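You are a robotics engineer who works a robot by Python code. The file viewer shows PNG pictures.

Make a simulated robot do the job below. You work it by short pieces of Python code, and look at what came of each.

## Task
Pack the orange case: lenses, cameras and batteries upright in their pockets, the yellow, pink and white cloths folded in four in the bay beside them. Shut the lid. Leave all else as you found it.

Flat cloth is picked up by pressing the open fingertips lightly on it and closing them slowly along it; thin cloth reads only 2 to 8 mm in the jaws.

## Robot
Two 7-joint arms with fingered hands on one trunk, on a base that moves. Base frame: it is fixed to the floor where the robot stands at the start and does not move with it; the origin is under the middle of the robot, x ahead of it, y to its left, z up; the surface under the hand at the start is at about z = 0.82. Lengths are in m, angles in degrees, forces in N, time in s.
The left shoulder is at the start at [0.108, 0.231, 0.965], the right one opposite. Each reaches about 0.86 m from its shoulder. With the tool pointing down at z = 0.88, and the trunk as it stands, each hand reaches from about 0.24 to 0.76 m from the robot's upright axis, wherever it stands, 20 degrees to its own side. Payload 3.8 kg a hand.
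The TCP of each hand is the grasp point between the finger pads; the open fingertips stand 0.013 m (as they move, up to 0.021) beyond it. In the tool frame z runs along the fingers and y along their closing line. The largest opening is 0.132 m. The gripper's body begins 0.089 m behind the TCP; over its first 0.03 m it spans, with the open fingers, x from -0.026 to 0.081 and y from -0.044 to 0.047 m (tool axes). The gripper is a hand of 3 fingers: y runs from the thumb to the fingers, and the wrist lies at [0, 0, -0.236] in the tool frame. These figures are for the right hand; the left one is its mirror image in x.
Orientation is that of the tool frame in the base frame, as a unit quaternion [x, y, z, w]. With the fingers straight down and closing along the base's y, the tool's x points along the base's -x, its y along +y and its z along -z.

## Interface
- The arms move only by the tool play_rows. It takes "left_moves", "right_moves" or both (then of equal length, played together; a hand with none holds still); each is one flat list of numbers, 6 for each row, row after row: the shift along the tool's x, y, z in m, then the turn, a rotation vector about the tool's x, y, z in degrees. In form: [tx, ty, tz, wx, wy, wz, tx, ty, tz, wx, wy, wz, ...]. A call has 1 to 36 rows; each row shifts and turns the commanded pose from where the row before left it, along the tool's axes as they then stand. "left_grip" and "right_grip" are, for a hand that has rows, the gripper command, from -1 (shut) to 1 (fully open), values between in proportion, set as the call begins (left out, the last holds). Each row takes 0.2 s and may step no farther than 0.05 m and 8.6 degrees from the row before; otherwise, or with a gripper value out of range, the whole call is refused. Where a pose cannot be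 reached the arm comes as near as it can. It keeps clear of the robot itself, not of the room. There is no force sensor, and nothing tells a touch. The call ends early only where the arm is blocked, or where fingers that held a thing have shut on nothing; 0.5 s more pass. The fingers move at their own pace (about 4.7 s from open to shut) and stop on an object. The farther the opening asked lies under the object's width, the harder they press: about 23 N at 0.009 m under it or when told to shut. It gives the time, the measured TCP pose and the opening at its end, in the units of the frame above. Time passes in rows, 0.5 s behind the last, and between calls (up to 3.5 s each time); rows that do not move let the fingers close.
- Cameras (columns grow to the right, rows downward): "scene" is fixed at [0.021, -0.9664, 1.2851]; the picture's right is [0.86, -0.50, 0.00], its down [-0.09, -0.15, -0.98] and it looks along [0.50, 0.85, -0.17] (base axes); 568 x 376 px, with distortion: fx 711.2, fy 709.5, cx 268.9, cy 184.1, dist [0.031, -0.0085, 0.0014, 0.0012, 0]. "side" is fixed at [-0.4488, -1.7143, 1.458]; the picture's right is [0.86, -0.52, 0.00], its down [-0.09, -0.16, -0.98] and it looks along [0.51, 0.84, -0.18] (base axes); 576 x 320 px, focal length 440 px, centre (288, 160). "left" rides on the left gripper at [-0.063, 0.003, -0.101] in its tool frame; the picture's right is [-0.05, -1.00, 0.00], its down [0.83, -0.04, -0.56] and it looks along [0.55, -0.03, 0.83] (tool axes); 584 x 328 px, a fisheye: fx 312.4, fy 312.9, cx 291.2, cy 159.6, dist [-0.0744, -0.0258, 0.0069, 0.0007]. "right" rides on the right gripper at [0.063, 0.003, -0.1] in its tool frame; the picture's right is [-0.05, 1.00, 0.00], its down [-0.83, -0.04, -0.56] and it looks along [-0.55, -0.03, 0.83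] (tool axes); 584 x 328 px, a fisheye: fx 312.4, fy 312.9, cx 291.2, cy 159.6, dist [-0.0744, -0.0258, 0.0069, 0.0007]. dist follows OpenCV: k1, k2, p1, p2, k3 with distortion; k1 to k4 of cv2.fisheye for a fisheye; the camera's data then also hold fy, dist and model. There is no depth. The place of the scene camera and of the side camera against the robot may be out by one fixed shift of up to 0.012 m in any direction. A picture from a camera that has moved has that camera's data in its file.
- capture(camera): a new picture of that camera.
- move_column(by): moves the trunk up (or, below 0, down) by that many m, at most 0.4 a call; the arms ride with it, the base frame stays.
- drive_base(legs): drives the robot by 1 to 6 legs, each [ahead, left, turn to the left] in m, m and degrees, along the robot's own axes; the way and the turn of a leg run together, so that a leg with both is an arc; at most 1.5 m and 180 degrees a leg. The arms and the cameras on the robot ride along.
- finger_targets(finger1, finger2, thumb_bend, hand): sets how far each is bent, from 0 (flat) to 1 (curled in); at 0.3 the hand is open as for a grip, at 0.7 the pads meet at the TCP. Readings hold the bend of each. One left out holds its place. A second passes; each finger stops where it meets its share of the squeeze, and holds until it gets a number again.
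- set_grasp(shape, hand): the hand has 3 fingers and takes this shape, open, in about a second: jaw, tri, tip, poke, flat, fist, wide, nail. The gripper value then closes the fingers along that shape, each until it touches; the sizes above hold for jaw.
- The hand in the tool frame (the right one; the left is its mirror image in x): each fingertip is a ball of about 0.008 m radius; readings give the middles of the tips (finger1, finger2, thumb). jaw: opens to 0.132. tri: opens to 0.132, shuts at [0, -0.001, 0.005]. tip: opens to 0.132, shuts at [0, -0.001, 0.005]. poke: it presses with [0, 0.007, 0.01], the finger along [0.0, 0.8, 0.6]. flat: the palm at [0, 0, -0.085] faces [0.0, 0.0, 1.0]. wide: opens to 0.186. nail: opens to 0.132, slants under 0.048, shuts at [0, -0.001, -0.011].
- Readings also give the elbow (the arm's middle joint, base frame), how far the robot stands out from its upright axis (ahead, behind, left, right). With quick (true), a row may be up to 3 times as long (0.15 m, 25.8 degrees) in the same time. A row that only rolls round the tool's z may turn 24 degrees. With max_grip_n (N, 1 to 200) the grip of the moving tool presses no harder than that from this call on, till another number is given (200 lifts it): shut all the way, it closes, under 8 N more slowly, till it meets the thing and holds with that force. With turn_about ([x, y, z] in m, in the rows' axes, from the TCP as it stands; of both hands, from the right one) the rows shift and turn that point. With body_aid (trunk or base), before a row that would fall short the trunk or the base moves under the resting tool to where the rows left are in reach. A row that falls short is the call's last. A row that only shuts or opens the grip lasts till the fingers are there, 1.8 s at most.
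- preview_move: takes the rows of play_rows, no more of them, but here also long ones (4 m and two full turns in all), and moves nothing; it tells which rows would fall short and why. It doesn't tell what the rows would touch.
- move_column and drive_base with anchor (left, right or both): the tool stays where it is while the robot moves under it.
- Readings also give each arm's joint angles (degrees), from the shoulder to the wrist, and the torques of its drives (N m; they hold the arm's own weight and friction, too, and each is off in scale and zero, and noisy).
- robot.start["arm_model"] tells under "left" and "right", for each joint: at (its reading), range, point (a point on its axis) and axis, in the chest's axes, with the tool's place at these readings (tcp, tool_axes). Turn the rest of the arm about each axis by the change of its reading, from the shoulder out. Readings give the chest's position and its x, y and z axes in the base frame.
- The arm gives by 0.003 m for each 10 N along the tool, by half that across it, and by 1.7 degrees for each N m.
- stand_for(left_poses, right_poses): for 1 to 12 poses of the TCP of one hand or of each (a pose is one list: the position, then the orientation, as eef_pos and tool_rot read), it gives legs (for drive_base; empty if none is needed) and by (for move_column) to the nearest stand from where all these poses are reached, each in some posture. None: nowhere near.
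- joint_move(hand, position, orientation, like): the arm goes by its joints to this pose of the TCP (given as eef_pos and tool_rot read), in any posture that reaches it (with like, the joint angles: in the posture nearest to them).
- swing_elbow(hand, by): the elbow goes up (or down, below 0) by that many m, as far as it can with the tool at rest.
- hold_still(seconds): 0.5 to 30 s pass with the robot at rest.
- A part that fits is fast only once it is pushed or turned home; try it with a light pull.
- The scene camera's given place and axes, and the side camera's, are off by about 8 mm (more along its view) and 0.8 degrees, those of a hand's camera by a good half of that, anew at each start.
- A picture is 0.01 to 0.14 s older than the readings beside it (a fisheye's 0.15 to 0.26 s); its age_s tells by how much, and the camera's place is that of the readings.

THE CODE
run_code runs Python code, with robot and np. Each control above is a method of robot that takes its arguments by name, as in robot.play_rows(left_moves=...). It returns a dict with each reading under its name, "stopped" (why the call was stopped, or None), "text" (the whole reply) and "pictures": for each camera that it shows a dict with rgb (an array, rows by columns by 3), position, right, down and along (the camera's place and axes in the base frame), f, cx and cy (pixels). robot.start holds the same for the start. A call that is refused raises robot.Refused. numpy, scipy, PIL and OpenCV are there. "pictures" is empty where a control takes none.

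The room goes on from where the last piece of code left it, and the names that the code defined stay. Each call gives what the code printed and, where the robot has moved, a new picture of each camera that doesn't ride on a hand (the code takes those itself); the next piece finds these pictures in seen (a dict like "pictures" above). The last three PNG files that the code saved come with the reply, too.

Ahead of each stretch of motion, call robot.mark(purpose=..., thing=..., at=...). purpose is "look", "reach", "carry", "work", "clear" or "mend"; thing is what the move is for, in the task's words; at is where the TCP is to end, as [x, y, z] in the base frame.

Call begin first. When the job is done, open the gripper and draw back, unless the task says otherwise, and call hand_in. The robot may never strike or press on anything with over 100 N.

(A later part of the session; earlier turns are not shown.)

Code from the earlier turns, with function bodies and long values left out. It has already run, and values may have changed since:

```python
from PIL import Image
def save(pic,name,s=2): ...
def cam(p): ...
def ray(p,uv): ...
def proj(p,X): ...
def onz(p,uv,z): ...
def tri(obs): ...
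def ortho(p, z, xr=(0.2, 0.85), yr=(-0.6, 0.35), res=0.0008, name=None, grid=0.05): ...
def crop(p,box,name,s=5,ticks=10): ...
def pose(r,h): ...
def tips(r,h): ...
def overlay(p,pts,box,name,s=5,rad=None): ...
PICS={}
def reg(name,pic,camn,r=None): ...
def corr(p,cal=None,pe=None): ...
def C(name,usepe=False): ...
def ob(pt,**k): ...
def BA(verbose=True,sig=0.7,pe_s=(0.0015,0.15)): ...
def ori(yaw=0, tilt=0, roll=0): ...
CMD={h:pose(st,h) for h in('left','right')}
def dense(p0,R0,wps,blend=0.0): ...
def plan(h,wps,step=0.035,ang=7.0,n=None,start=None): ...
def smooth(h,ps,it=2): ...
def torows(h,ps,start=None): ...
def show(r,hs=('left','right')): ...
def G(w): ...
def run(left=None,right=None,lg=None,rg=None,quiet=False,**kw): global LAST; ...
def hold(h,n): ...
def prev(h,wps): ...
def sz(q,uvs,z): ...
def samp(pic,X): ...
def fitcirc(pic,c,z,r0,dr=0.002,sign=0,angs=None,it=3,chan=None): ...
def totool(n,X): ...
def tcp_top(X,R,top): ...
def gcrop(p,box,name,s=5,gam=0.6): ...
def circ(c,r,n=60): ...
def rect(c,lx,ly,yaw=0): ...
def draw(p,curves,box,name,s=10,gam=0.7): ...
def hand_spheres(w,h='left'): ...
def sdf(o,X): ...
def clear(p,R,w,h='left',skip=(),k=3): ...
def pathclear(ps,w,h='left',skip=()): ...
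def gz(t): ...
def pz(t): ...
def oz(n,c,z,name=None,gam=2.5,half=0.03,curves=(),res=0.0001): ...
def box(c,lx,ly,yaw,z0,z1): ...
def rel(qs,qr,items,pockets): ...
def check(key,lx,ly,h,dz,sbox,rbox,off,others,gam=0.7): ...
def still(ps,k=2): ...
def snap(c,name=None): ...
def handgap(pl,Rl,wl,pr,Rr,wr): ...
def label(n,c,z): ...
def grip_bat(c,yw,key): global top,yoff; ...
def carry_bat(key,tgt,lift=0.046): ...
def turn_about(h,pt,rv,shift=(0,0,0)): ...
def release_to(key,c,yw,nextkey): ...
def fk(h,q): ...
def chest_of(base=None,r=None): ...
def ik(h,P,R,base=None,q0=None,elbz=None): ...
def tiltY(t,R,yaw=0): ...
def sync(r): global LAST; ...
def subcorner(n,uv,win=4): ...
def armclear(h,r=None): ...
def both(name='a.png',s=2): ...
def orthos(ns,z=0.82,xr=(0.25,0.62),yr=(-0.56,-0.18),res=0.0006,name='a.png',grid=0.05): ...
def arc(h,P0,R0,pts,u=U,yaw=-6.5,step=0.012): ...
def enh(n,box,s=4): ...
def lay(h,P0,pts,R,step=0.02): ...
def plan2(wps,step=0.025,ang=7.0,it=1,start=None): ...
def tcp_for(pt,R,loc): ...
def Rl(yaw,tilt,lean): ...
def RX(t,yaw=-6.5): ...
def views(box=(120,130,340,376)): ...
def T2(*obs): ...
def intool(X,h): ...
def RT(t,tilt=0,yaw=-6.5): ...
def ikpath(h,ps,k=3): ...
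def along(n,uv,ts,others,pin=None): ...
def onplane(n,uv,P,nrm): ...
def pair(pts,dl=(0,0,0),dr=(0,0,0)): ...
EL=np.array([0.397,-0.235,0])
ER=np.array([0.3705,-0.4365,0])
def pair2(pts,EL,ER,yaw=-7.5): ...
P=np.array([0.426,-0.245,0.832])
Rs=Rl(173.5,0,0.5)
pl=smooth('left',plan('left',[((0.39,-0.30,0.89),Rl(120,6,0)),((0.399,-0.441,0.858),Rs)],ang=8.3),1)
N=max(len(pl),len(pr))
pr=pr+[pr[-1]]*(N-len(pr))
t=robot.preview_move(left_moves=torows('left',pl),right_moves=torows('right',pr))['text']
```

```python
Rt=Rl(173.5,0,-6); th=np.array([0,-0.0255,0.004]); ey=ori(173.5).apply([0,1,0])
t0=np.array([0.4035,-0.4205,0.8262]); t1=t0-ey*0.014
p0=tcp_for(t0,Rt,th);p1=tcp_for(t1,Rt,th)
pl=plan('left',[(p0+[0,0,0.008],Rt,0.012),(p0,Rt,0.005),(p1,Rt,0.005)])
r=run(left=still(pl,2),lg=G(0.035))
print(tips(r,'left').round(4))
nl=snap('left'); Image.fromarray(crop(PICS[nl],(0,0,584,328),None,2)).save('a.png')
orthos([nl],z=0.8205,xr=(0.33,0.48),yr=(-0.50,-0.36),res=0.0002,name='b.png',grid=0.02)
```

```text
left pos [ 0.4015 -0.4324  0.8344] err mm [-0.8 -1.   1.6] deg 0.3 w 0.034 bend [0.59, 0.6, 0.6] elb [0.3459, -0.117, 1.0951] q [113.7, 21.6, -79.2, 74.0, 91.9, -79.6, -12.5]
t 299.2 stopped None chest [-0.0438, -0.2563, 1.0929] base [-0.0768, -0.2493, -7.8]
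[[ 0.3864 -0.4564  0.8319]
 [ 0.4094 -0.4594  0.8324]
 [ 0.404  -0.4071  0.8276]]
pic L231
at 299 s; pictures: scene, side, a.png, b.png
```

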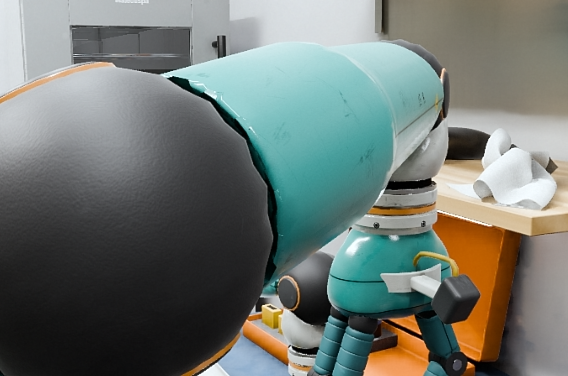

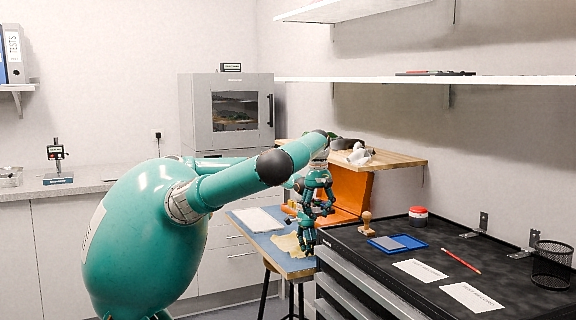

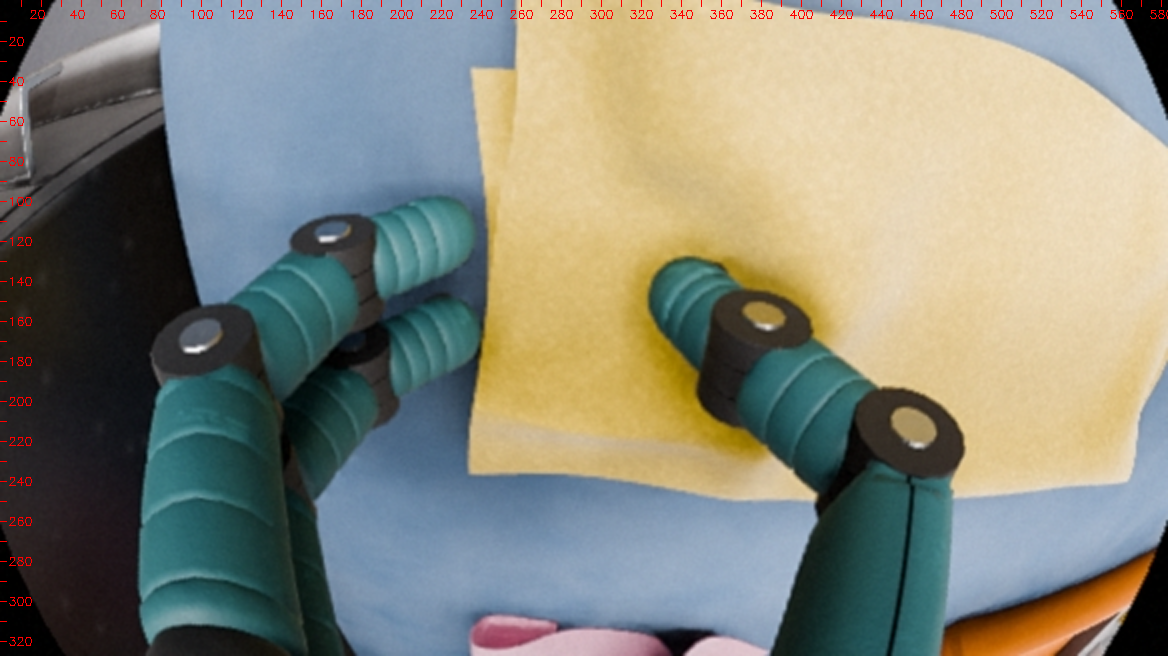

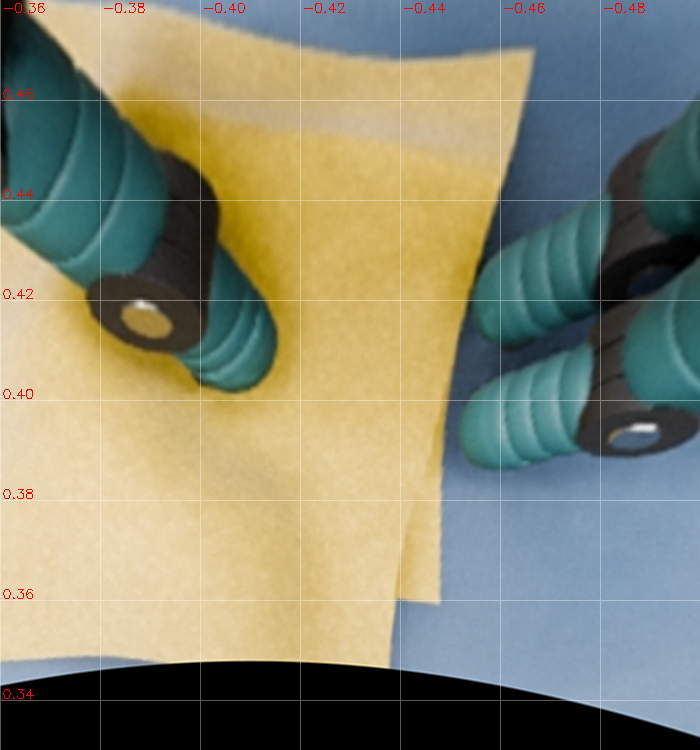

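```python
Rc=Rl(175,0,1.5); p,R=CMD['left']
t2=np.array([0.3985,-0.3975,0.8252]); th=np.array([0,-0.0295,0.004]); pc=tcp_for(t2,Rc,th)
pl=plan('left',[(p+[0,0,0.008],R,0.008),(pc+[0,0,0.009],Rc,0.006),(pc,Rc,0.005)],ang=4)
r=run(left=still(pl,1),lg=G(0.043)); print(tips(r,'left').round(4))
# push the edge in by 16 mm, thumb at rest
pl=plan('left',[(tcp_for(t2,Rc,[0,-0.0215,0.004]),Rc)],n=3)
r=run(left=still(pl,2),lg=G(0.027)); print(tips(r,'left').round(4))
nl=snap('left'); Image.fromarray(crop(PICS[nl],(0,0,584,328),None,2)).save('a.png')
orthos([nl],z=0.8205,xr=(0.33,0.48),yr=(-0.50,-0.36),res=0.0002,name='b.png',grid=0.02)
```

```text
left pos [ 0.3948 -0.4283  0.832 ] err mm [-1.1 -1.3  3.6] deg 0.4 w 0.0425 bend [0.58, 0.58, 0.57] elb [0.339, -0.141, 1.0989] q [115.6, 17.6, -81.0, 70.1, 92.1, -84.9, -10.1]
t 300.9 stopped None chest [-0.044, -0.2559, 1.0929] base [-0.0767, -0.2493, -7.8]
[[ 0.3804 -0.456   0.8256]
 [ 0.4048 -0.4571  0.8262]
 [ 0.3981 -0.3976  0.8291]]
left pos [ 0.3963 -0.4192  0.8313] err mm [-0.3 -0.2  2.7] deg 0.3 w 0.0262 bend [0.64, 0.64, 0.62] elb [0.3411, -0.1332, 1.099] q [115.3, 19.0, -81.1, 72.0, 91.7, -85.1, -9.6]
t 302.4 stopped None chest [-0.0439, -0.2558, 1.093] base [-0.0767, -0.2492, -7.8]
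[[ 0.3826 -0.4361  0.827 ]
 [ 0.4062 -0.4393  0.8269]
 [ 0.3978 -0.3995  0.829 ]]
pic L232
at 303 s; pictures: scene, side, a.png, b.png
```

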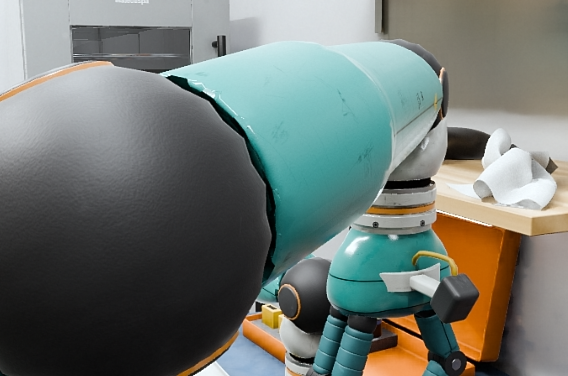

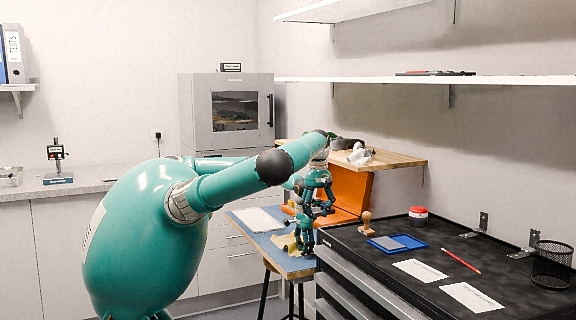

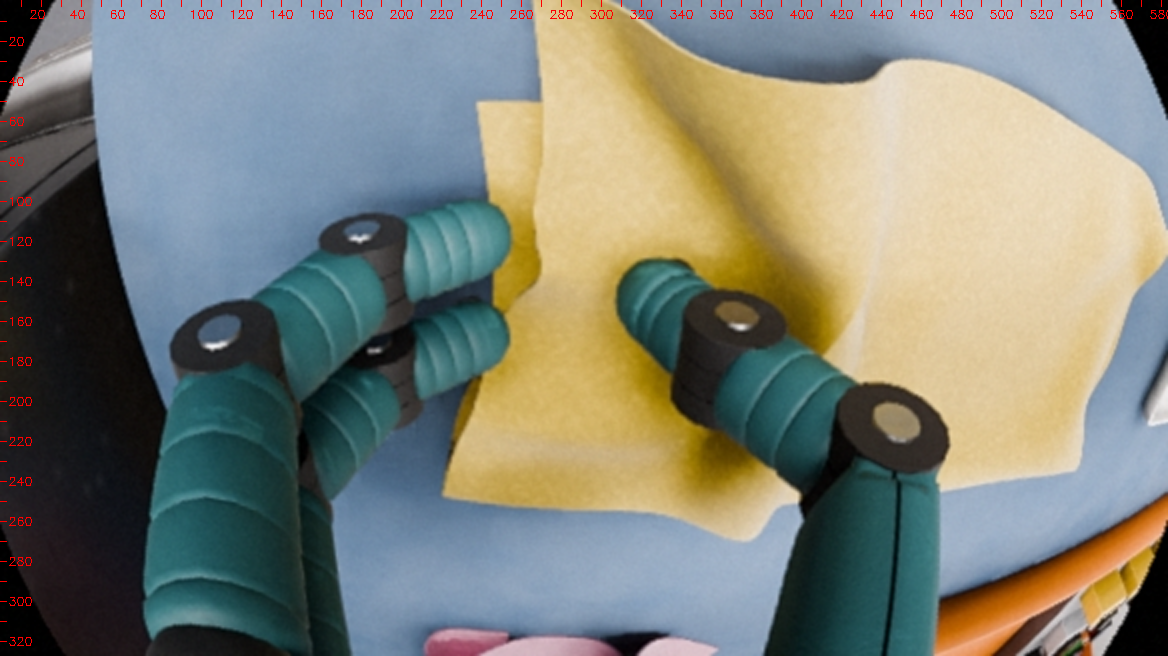

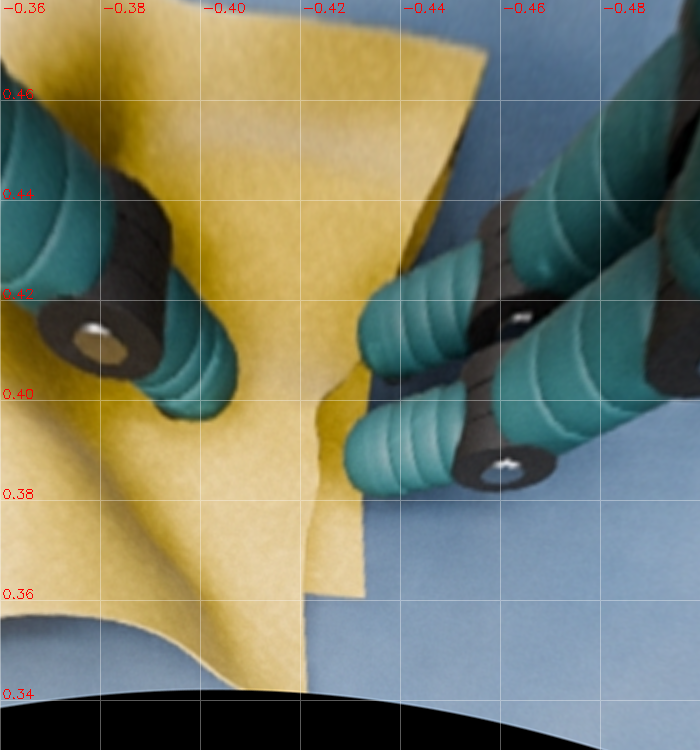

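```python
Rc=Rl(175,0,-0.2); p,R=CMD['left']
t2=np.array([0.3995,-0.3855,0.8245]); pc=tcp_for(t2,Rc,[0,-0.027,0.004])
pl=plan('left',[(p+[0,0,0.007],R,0.007),(pc+[0,0,0.008],Rc,0.004),(pc,Rc,0.004)],ang=4)
r=run(left=still(pl,1),lg=G(0.038)); print(tips(r,'left').round(4))
nl=snap('left'); Image.fromarray(crop(PICS[nl],(0,0,584,328),None,2)).save('a.png')
orthos([nl],z=0.8205,xr=(0.33,0.48),yr=(-0.48,-0.34),res=0.0002,name='b.png',grid=0.02)
```

```text
left pos [ 0.3965 -0.4126  0.8322] err mm [-0.6 -0.2  3.6] deg 0.2 w 0.0387 bend [0.58, 0.58, 0.58] elb [0.3459, -0.12, 1.102] q [115.3, 21.5, -81.5, 75.0, 92.5, -83.4, -9.1]
t 304.1 stopped None chest [-0.0438, -0.256, 1.0923] base [-0.0768, -0.2493, -7.8]
[[ 0.3828 -0.4393  0.828 ]
 [ 0.407  -0.4407  0.8272]
 [ 0.399  -0.385   0.8284]]
pic L233
at 304 s; pictures: scene, side, a.png, b.png
```

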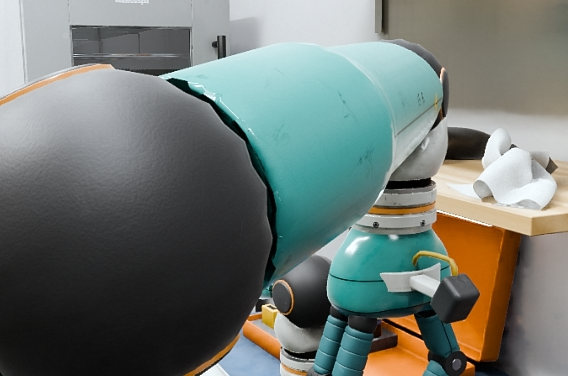

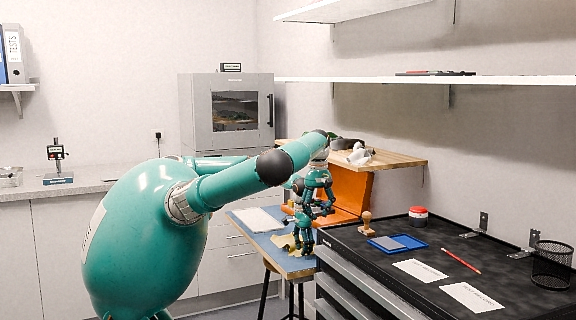

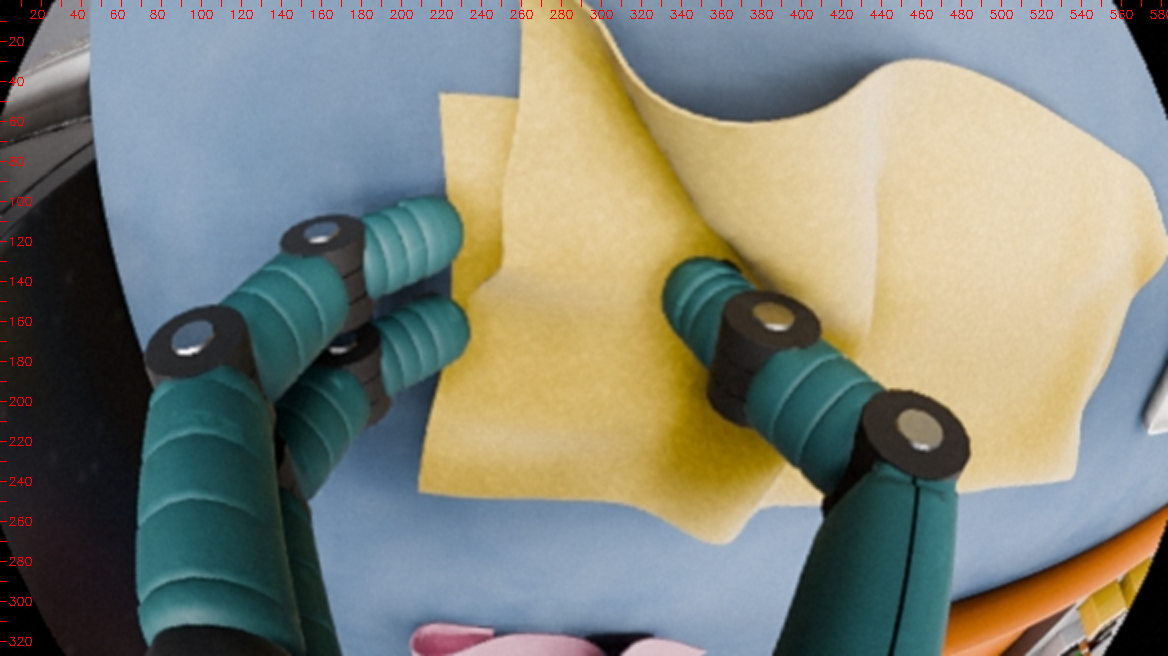

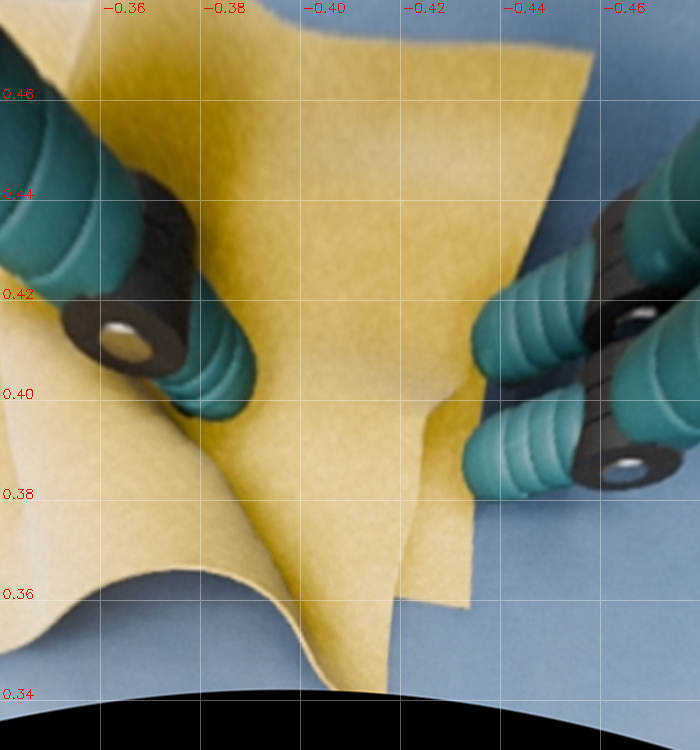

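```python
pl=[]
for k,(hw,ln) in enumerate([(0.0265,0.9),(0.024,1.1),(0.021,1.4),(0.018,1.7),(0.015,2.0),(0.012,2.3),(0.0095,2.5),(0.008,2.5)]):
    R=Rl(175,0.5,ln); pl.append((tcp_for(t2+[0,0,0.0003],R,[0,-hw,0.004]),R))
r=run(left=still(pl,3),lg=-1,max_grip_n=23); print(tips(r,'left').round(4),r['left_fingertips'])
nl=snap('left'); Image.fromarray(crop(PICS[nl],(0,0,584,328),None,2)).save('a.png')
```

```text
left pos [ 0.3986 -0.3943  0.83  ] err mm [-0.2 -0.7  1.6] deg 0.2 w 0.0125 bend [0.74, 0.71, 0.65] elb [0.3481, -0.113, 1.102] q [115.1, 22.9, -82.1, 76.3, 92.7, -85.3, -9.5]
t 306.8 stopped None chest [-0.0437, -0.2561, 1.0923] base [-0.0768, -0.2493, -7.8]
[[ 0.3868 -0.3908  0.8268]
 [ 0.4099 -0.405   0.828 ]
 [ 0.3996 -0.3804  0.8293]] [[-0.012, -0.0023, 0.0034], [0.0122, 0.0097, 0.0015], [-0.0002, -0.0139, 0.0013]]
pic L234
at 307 s; pictures: scene, side, a.png
```

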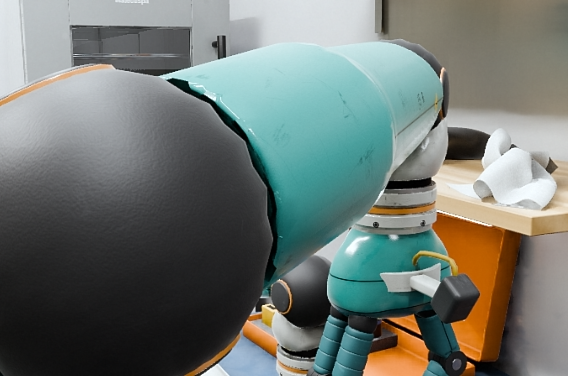

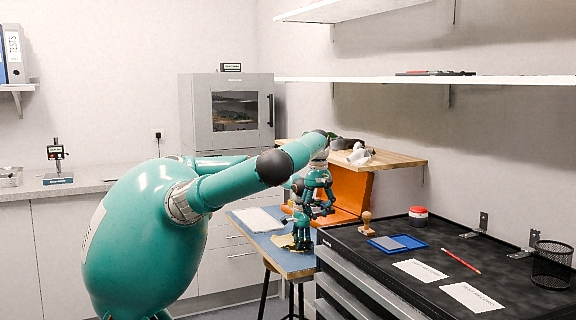

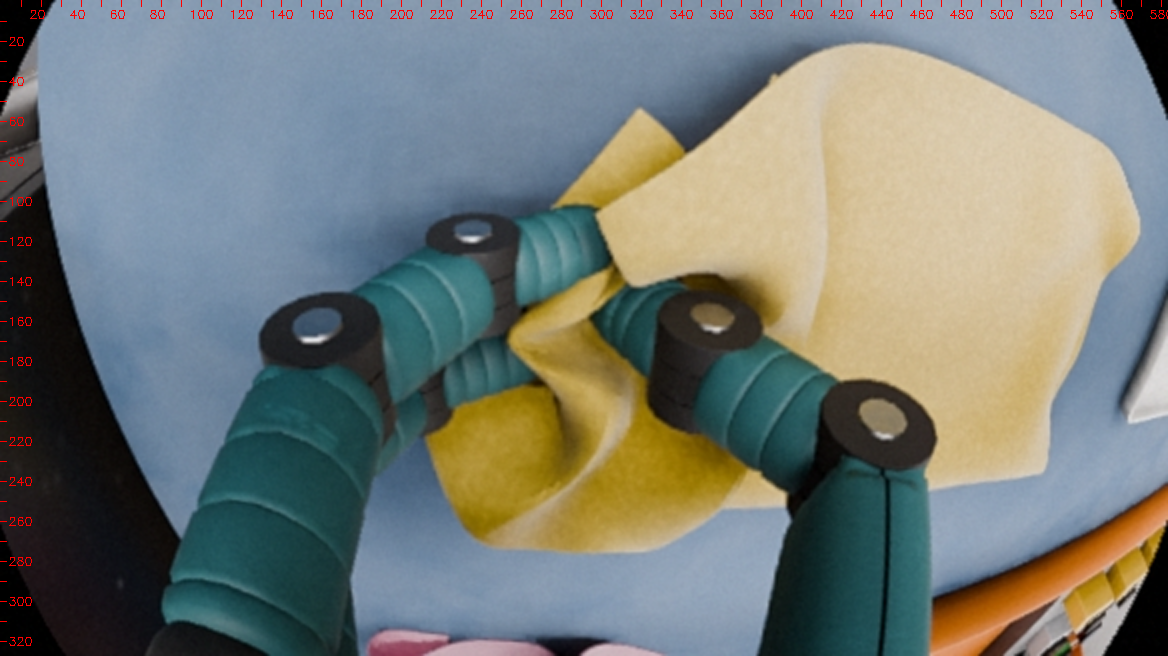

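```python
robot.mark(purpose='carry',thing='yellow cloth',at=[0.42,-0.33,0.94])
p,R=CMD['left']
pl=smooth('left',plan('left',[(p+[0,0,0.02],R,0.01),((0.41,-0.345,0.94),ori(175),0.022)]),1)
r=run(left=still(pl,2)); print(r['left_fingertips'])
nl,nr=both('a.png')
d=snap('side'); Image.fromarray(crop(PICS[d],(255,190,335,265),None,10)).save('b.png')
```

```text
left pos [ 0.4094 -0.3452  0.9398] err mm [-0.6 -0.2 -0.2] deg 0.3 w 0.008 bend [0.73, 0.72, 0.66] elb [0.352, -0.053, 1.1591] q [121.1, 35.5, -75.1, 85.7, 99.5, -92.5, -10.5]
t 309.0 stopped None chest [-0.0433, -0.2563, 1.093] base [-0.0767, -0.2493, -7.8]
[[-0.0121, -0.0008, 0.0035], [0.0126, 0.0051, 0.0007], [-0.0002, -0.0116, 0.0021]]
pic L235
pic R236
pic D237
at 309 s; pictures: scene, side, a.png, b.png
```

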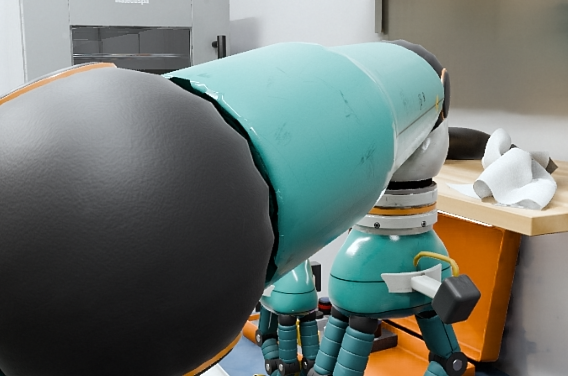

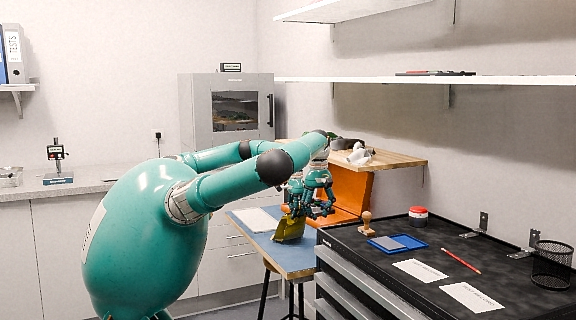

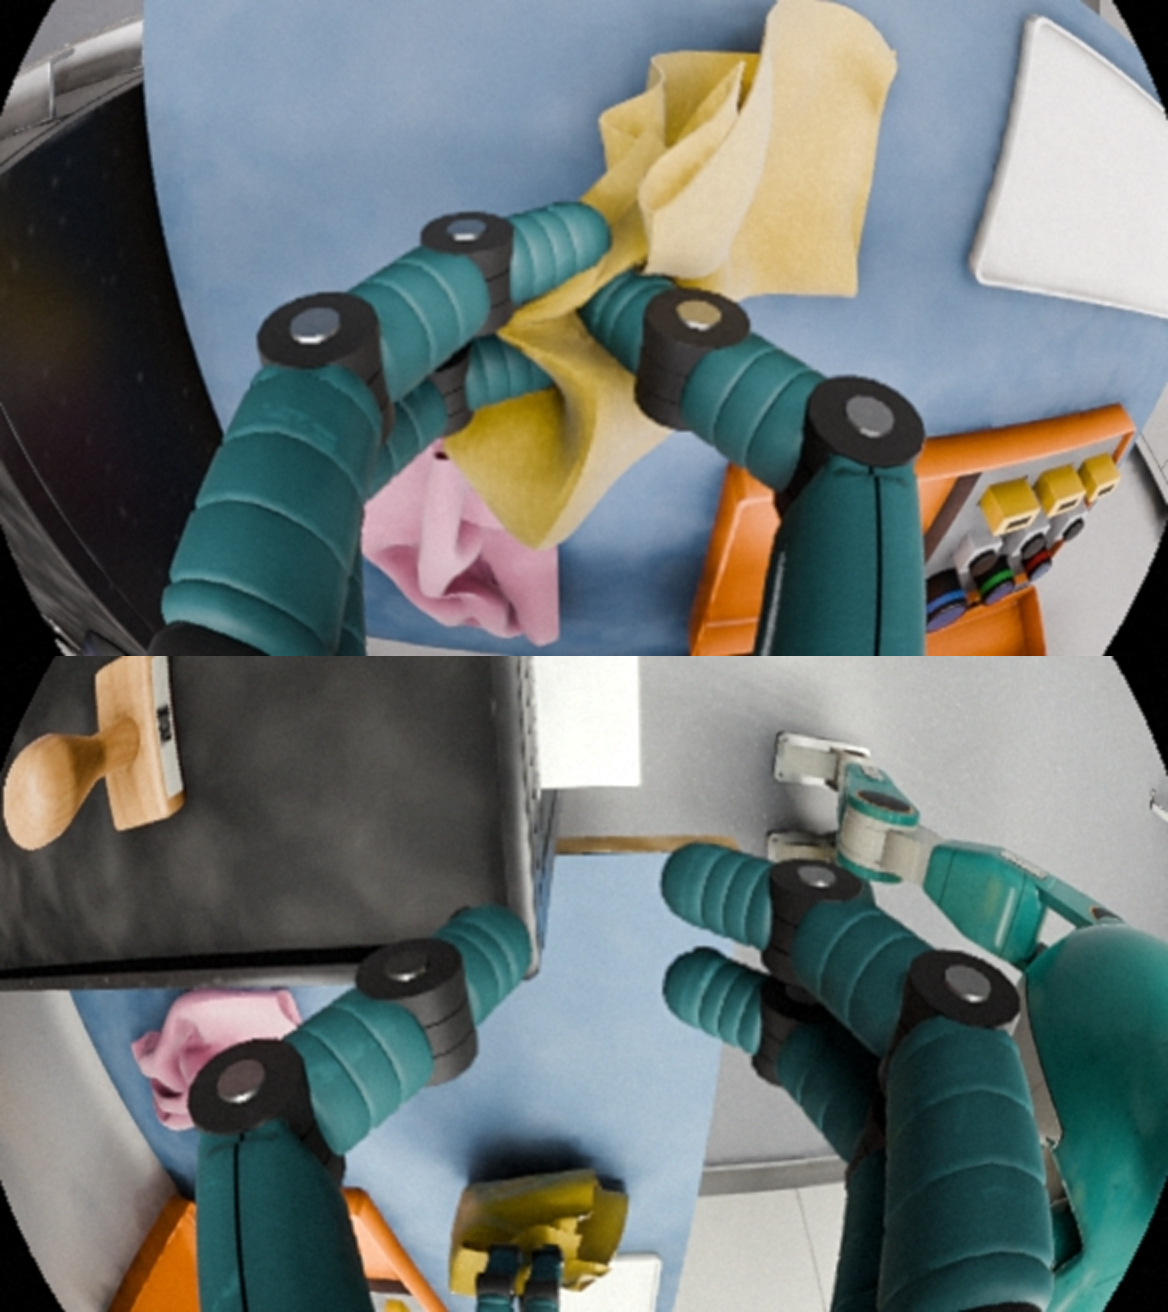

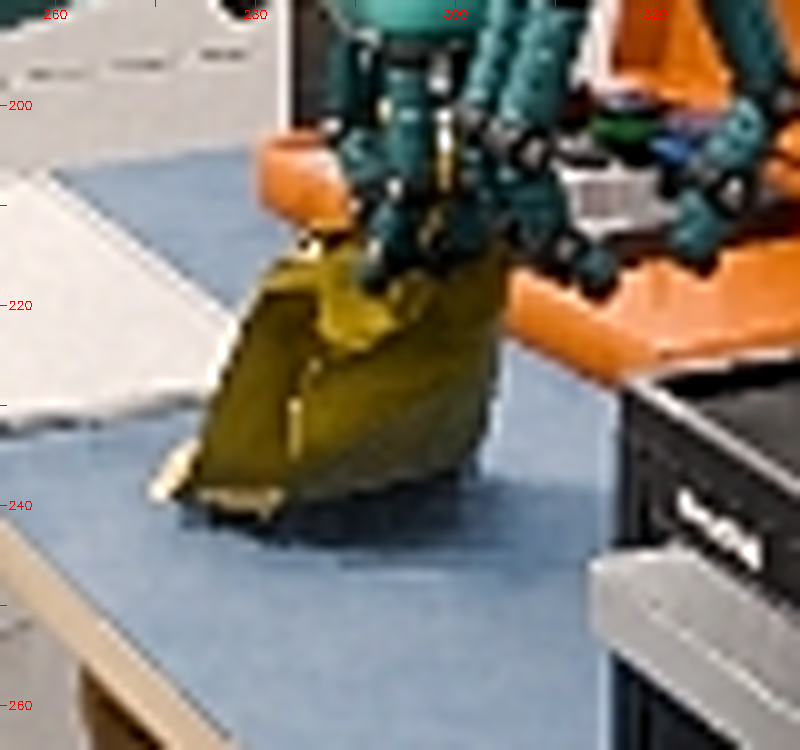

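```python
robot.mark(purpose='carry',thing='yellow cloth',at=[0.53,-0.19,1.05])
def RB(t,yaw=90): return tiltY(t,ori(yaw),-1.2)
pl=smooth('left',plan('left',[((0.42,-0.28,1.01),ori(160)),((0.46,-0.22,1.055),RB(15,125)),((0.53,-0.19,1.055),RB(45,89))],step=0.03,ang=8.2),1)
print(len(pl),pathclear(pl,0.01,'left'))
t=robot.preview_move(left_moves=torows('left',pl))['text'];print(t[:200])
if t.startswith('every'):
    r=run(left=still(pl,3))
    nl,nr=both('a.png')
    d=snap('side'); Image.fromarray(crop(PICS[d],(265,160,345,245),None,10)).save('b.png')
```

```text
15 [('shelf', 34.6), ('table', 126.5), ('chest', 187.0), ('wallF', 187.8)]
every row is in reach
left fingertips at the last pose, as now bent (base frame): [[0.533, -0.179, 1.053], [0.525, -0.203, 1.052], [0.538, -0.191, 1.062]]
left pos [ 0.5292 -0.1908  1.0551] err mm [-0.8 -0.8  0.1] deg 0.3 w 0.006 bend [0.73, 0.73, 0.67] elb [0.3111, 0.107, 1.2002] q [122.5, 65.8, -73.7, 115.5, 64.2, -87.9, -95.7]
t 312.7 stopped None chest [-0.0435, -0.2562, 1.0935] base [-0.0768, -0.2493, -7.8]
pic L238
pic R239
pic D240
at 314 s; pictures: scene, side, a.png, b.png
```

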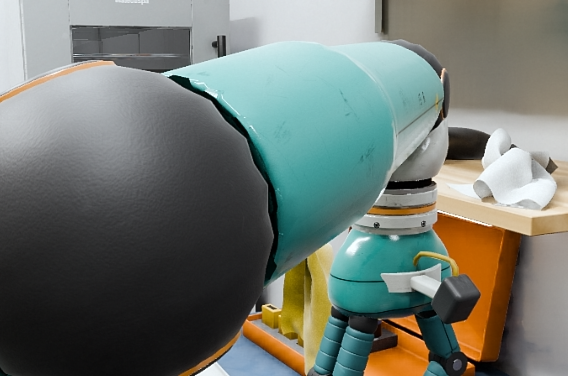

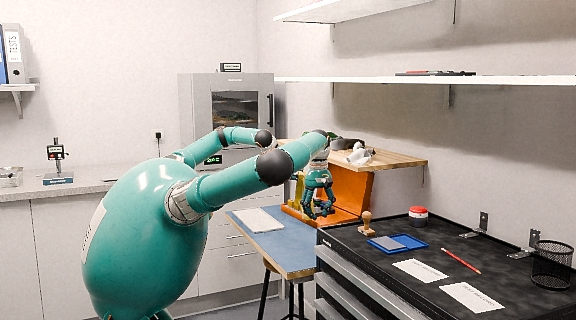

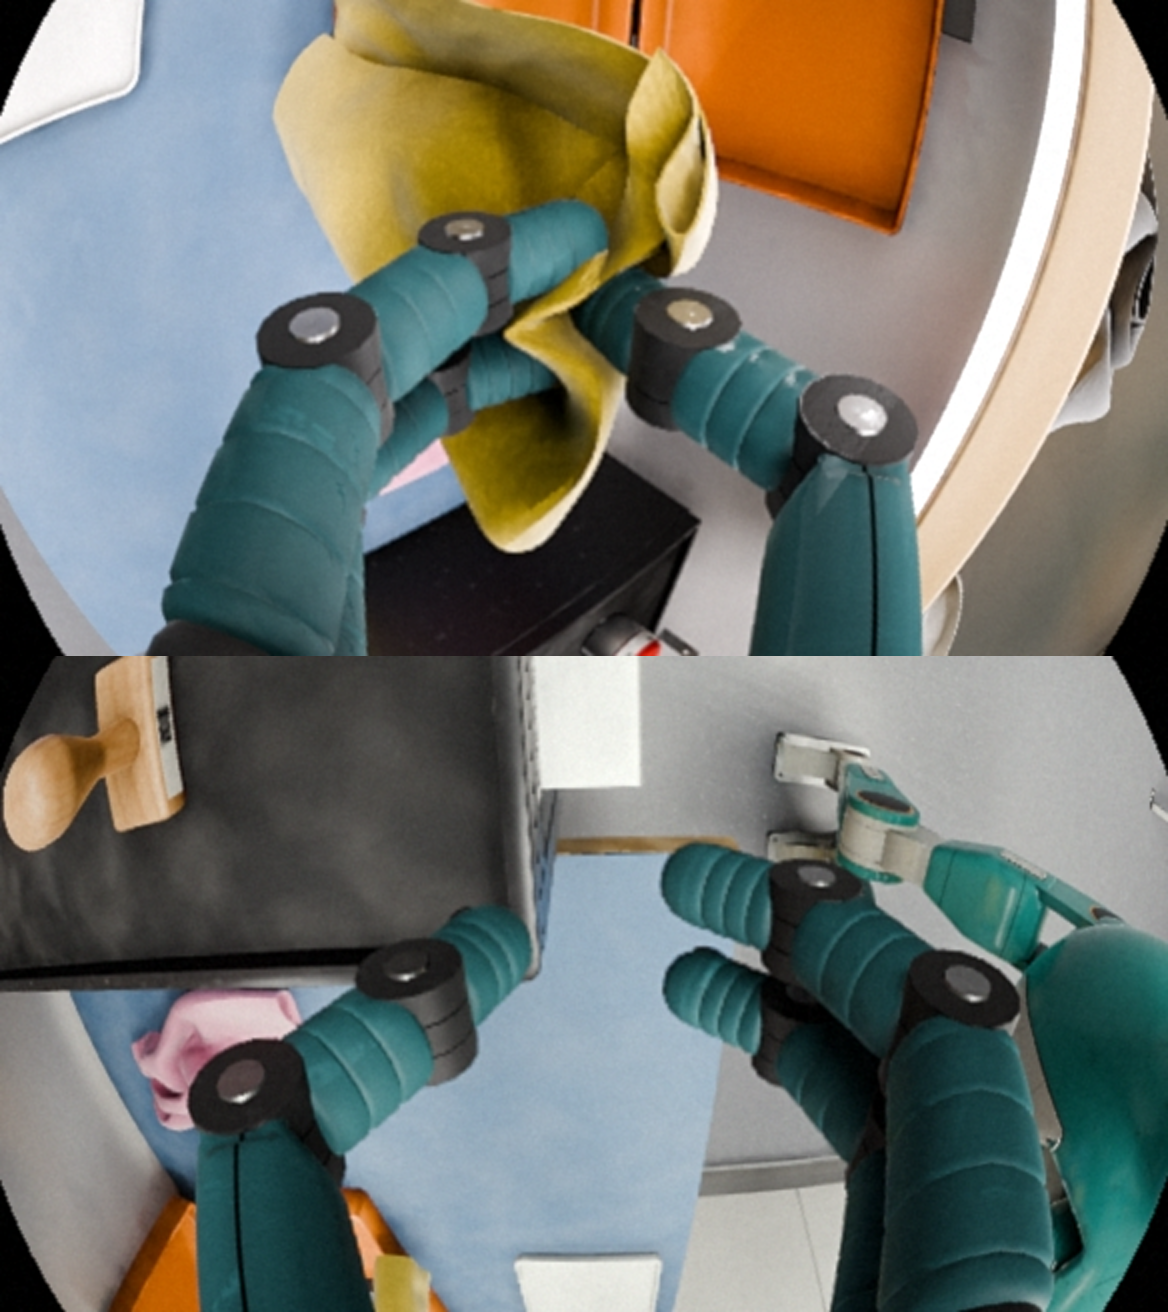

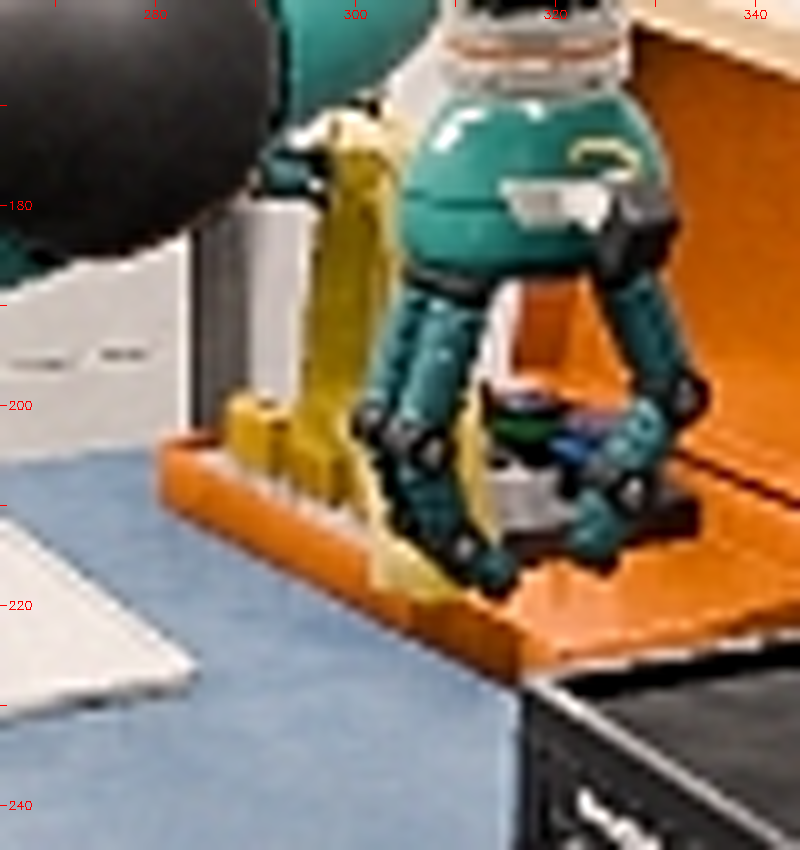

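```python
robot.mark(purpose='look',thing='yellow cloth in the bay',at=[0.51,-0.41,0.96])
pr=smooth('right',plan('right',[((0.40,-0.48,1.02),RX(12,-20)),((0.51,-0.41,0.96),RX(27,-33))],step=0.035),1)
print(len(pr),pathclear(pr,0.09,'right'),min(handgap(*CMD['left'],0.01,b[0],b[1],0.09) for b in pr))
t=robot.preview_move(right_moves=torows('right',pr))['text'];print(t[:100],ik('right',*pr[-1]))
if t.startswith('every'):
    r=run(right=still(pr,4),rg=G(0.09)); print(armclear('right'))
    nl,nr=both('a.png')
```

```text
9 [('shelf', 39.5), ('chest', 52.8), ('stamp', 83.5), ('table', 124.1)] 0.1688479165119453
every row is in reach
right fingertips at the last pose, as now bent (base frame): [[0.488, -0.406,  (array([ 126.,   62.,  -95.,   89.,  117.,  -56., -107.]), 0.0, array([ 0.216, -0.681,  1.204]))
right pos [ 0.5093 -0.4095  0.9602] err mm [-0.7  0.5  0.2] deg 0.4 w 0.0872 bend [0.43, 0.43, 0.44] elb [0.2159, -0.679, 1.2071] q [127.7, 61.6, -96.5, 88.5, 117.6, -55.6, -107.6]
t 316.4 stopped None chest [-0.0432, -0.2561, 1.0923] base [-0.0767, -0.2493, -7.8]
{'shelf': 0.049}
pic L241
pic R242
at 316 s; pictures: scene, side, a.png
```

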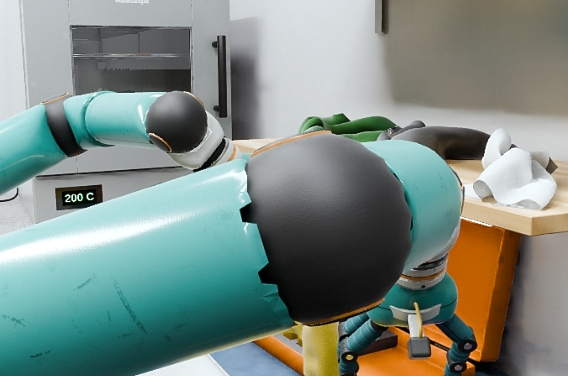

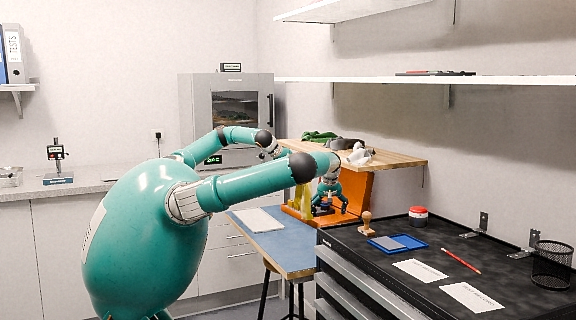

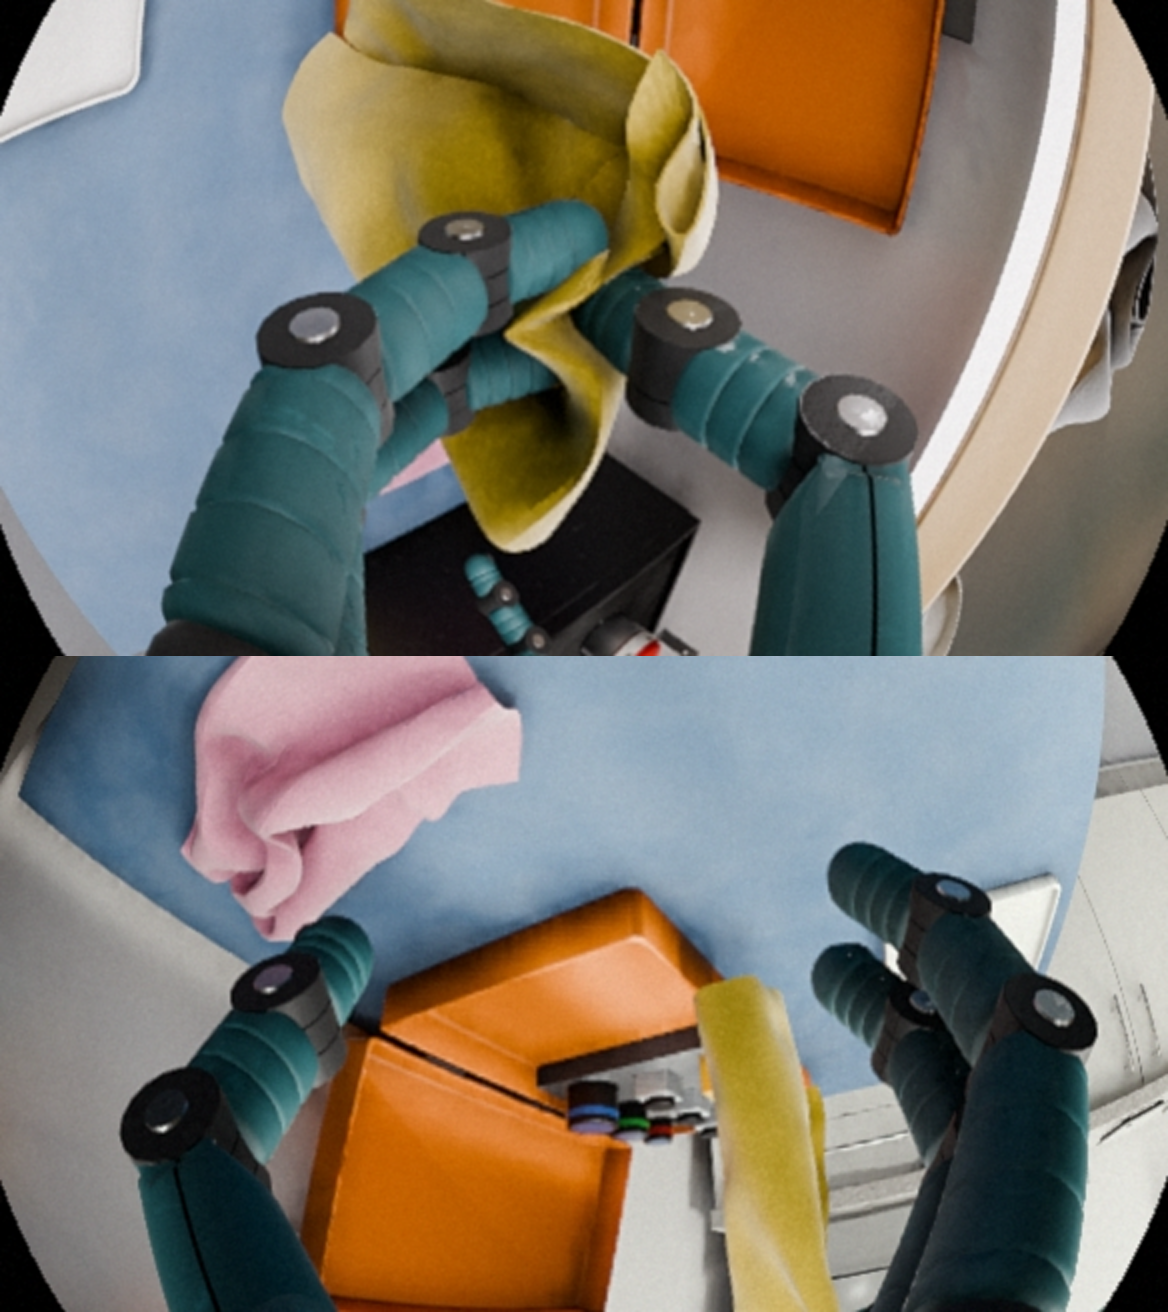

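```python
Image.fromarray(np.hstack([enh('L241',(120,0,380,200),4),enh('R242',(330,140,430,328),4)[:800] if False else np.pad(enh('R242',(330,140,430,328),4),((0,48),(0,0),(0,0)))])).save('a.png')
for n,uv in [('R242',(349,167)),('R242',(376,160)),('R242',(390,168)),('R242',(408,215)),('L241',(142,55)),('L241',(166,17)),('L241',(147,35)),('L241',(178,138))]:
    print(n,uv,[onz(C(n),[uv],z)[0].round(3).tolist() for z in (0.85,0.87,0.89)])
d=snap('side'); Image.fromarray(crop(PICS[d],(280,160,340,235),None,12)).save('b.png')
```

```text
R242 (349, 167) [[0.588, -0.183, 0.85], [0.572, -0.219, 0.87], [0.557, -0.256, 0.89]]
R242 (376, 160) [[0.554, -0.178, 0.85], [0.542, -0.215, 0.87], [0.531, -0.252, 0.89]]
R242 (390, 168) [[0.546, -0.147, 0.85], [0.536, -0.187, 0.87], [0.526, -0.228, 0.89]]
R242 (408, 215) [[0.582, 0.071, 0.85], [0.567, 0.005, 0.87], [0.553, -0.061, 0.89]]
L241 (142, 55) [[0.544, -0.19, 0.85], [0.538, -0.185, 0.87], [0.532, -0.181, 0.89]]
L241 (166, 17) [[0.572, -0.158, 0.85], [0.564, -0.156, 0.87], [0.556, -0.154, 0.89]]
L241 (147, 35) [[0.551, -0.172, 0.85], [0.544, -0.168, 0.87], [0.538, -0.165, 0.89]]
L241 (178, 138) [[0.571, -0.291, 0.85], [0.563, -0.279, 0.87], [0.554, -0.267, 0.89]]
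pic D243
at 316 s; pictures: a.png, b.png
```

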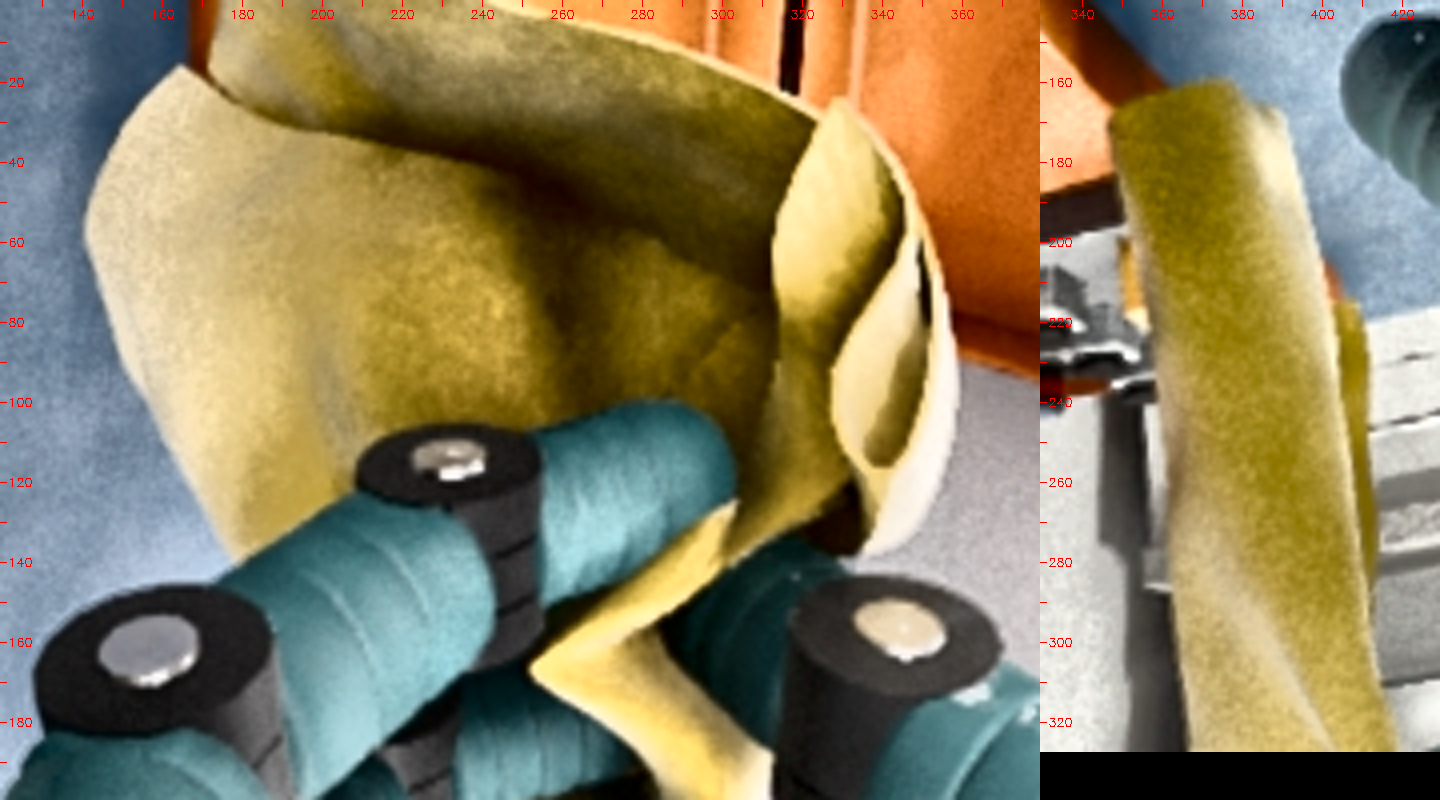

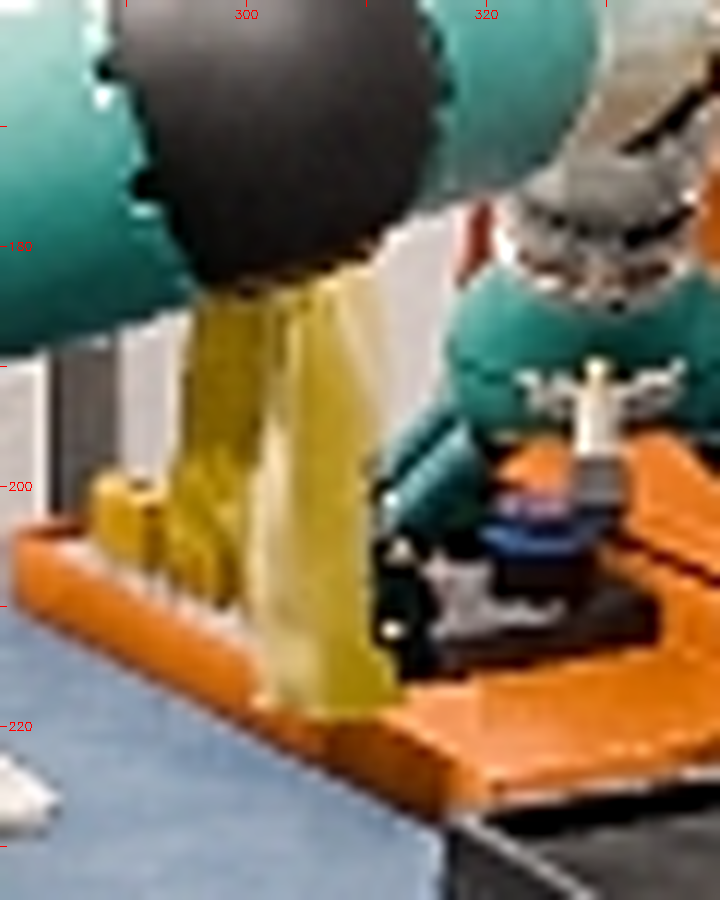

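```python
robot.mark(purpose='carry',thing='yellow cloth',at=[0.765,-0.185,0.925])
pl=smooth('left',plan('left',[((0.45,-0.225,1.05),RB(25,89),0.035),((0.425,-0.228,1.02),RB(22,89)),((0.47,-0.222,0.975),RB(30,89)),((0.55,-0.205,0.935),RB(42,89)),((0.64,-0.19,0.92),RB(50,89)),((0.765,-0.185,0.922),RB(55,89))],step=0.024),2)
print(len(pl),pathclear(pl,0.01,'left'),min(handgap(a[0],a[1],0.01,*CMD['right'],0.09) for a in pl))
t=robot.preview_move(left_moves=torows('left',pl))['text'];print(t[:200])
if t.startswith('every'):
    r=run(left=still(pl,3)); print(armclear('left'))
    nl,nr=both('a.png')
    orthos([nl,nr],z=0.825,xr=(0.56,0.81),yr=(-0.30,-0.07),res=0.0004,name='b.png')
```

```text
22 [('shelf', 30.9), ('wallF', 44.3), ('lidbot', 47.2), ('wallB', 48.6)] 0.1097546753840622
every row is in reach
left fingertips at the last pose, as now bent (base frame): [[0.768, -0.174, 0.92], [0.761, -0.198, 0.918], [0.771, -0.186, 0.93]]
left pos [ 0.7644 -0.1856  0.9228] err mm [-0.6 -0.6  0.8] deg 0.4 w 0.006 bend [0.73, 0.72, 0.68] elb [0.355, 0.02, 1.101] q [108.9, 45.5, -83.4, 63.1, 45.0, -50.9, -109.6]
t 321.5 stopped None chest [-0.0429, -0.2565, 1.0919] base [-0.0768, -0.2493, -7.8]
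{'shelf': 0.027}
pic L244
pic R245
at 322 s; pictures: scene, side, a.png, b.png
```

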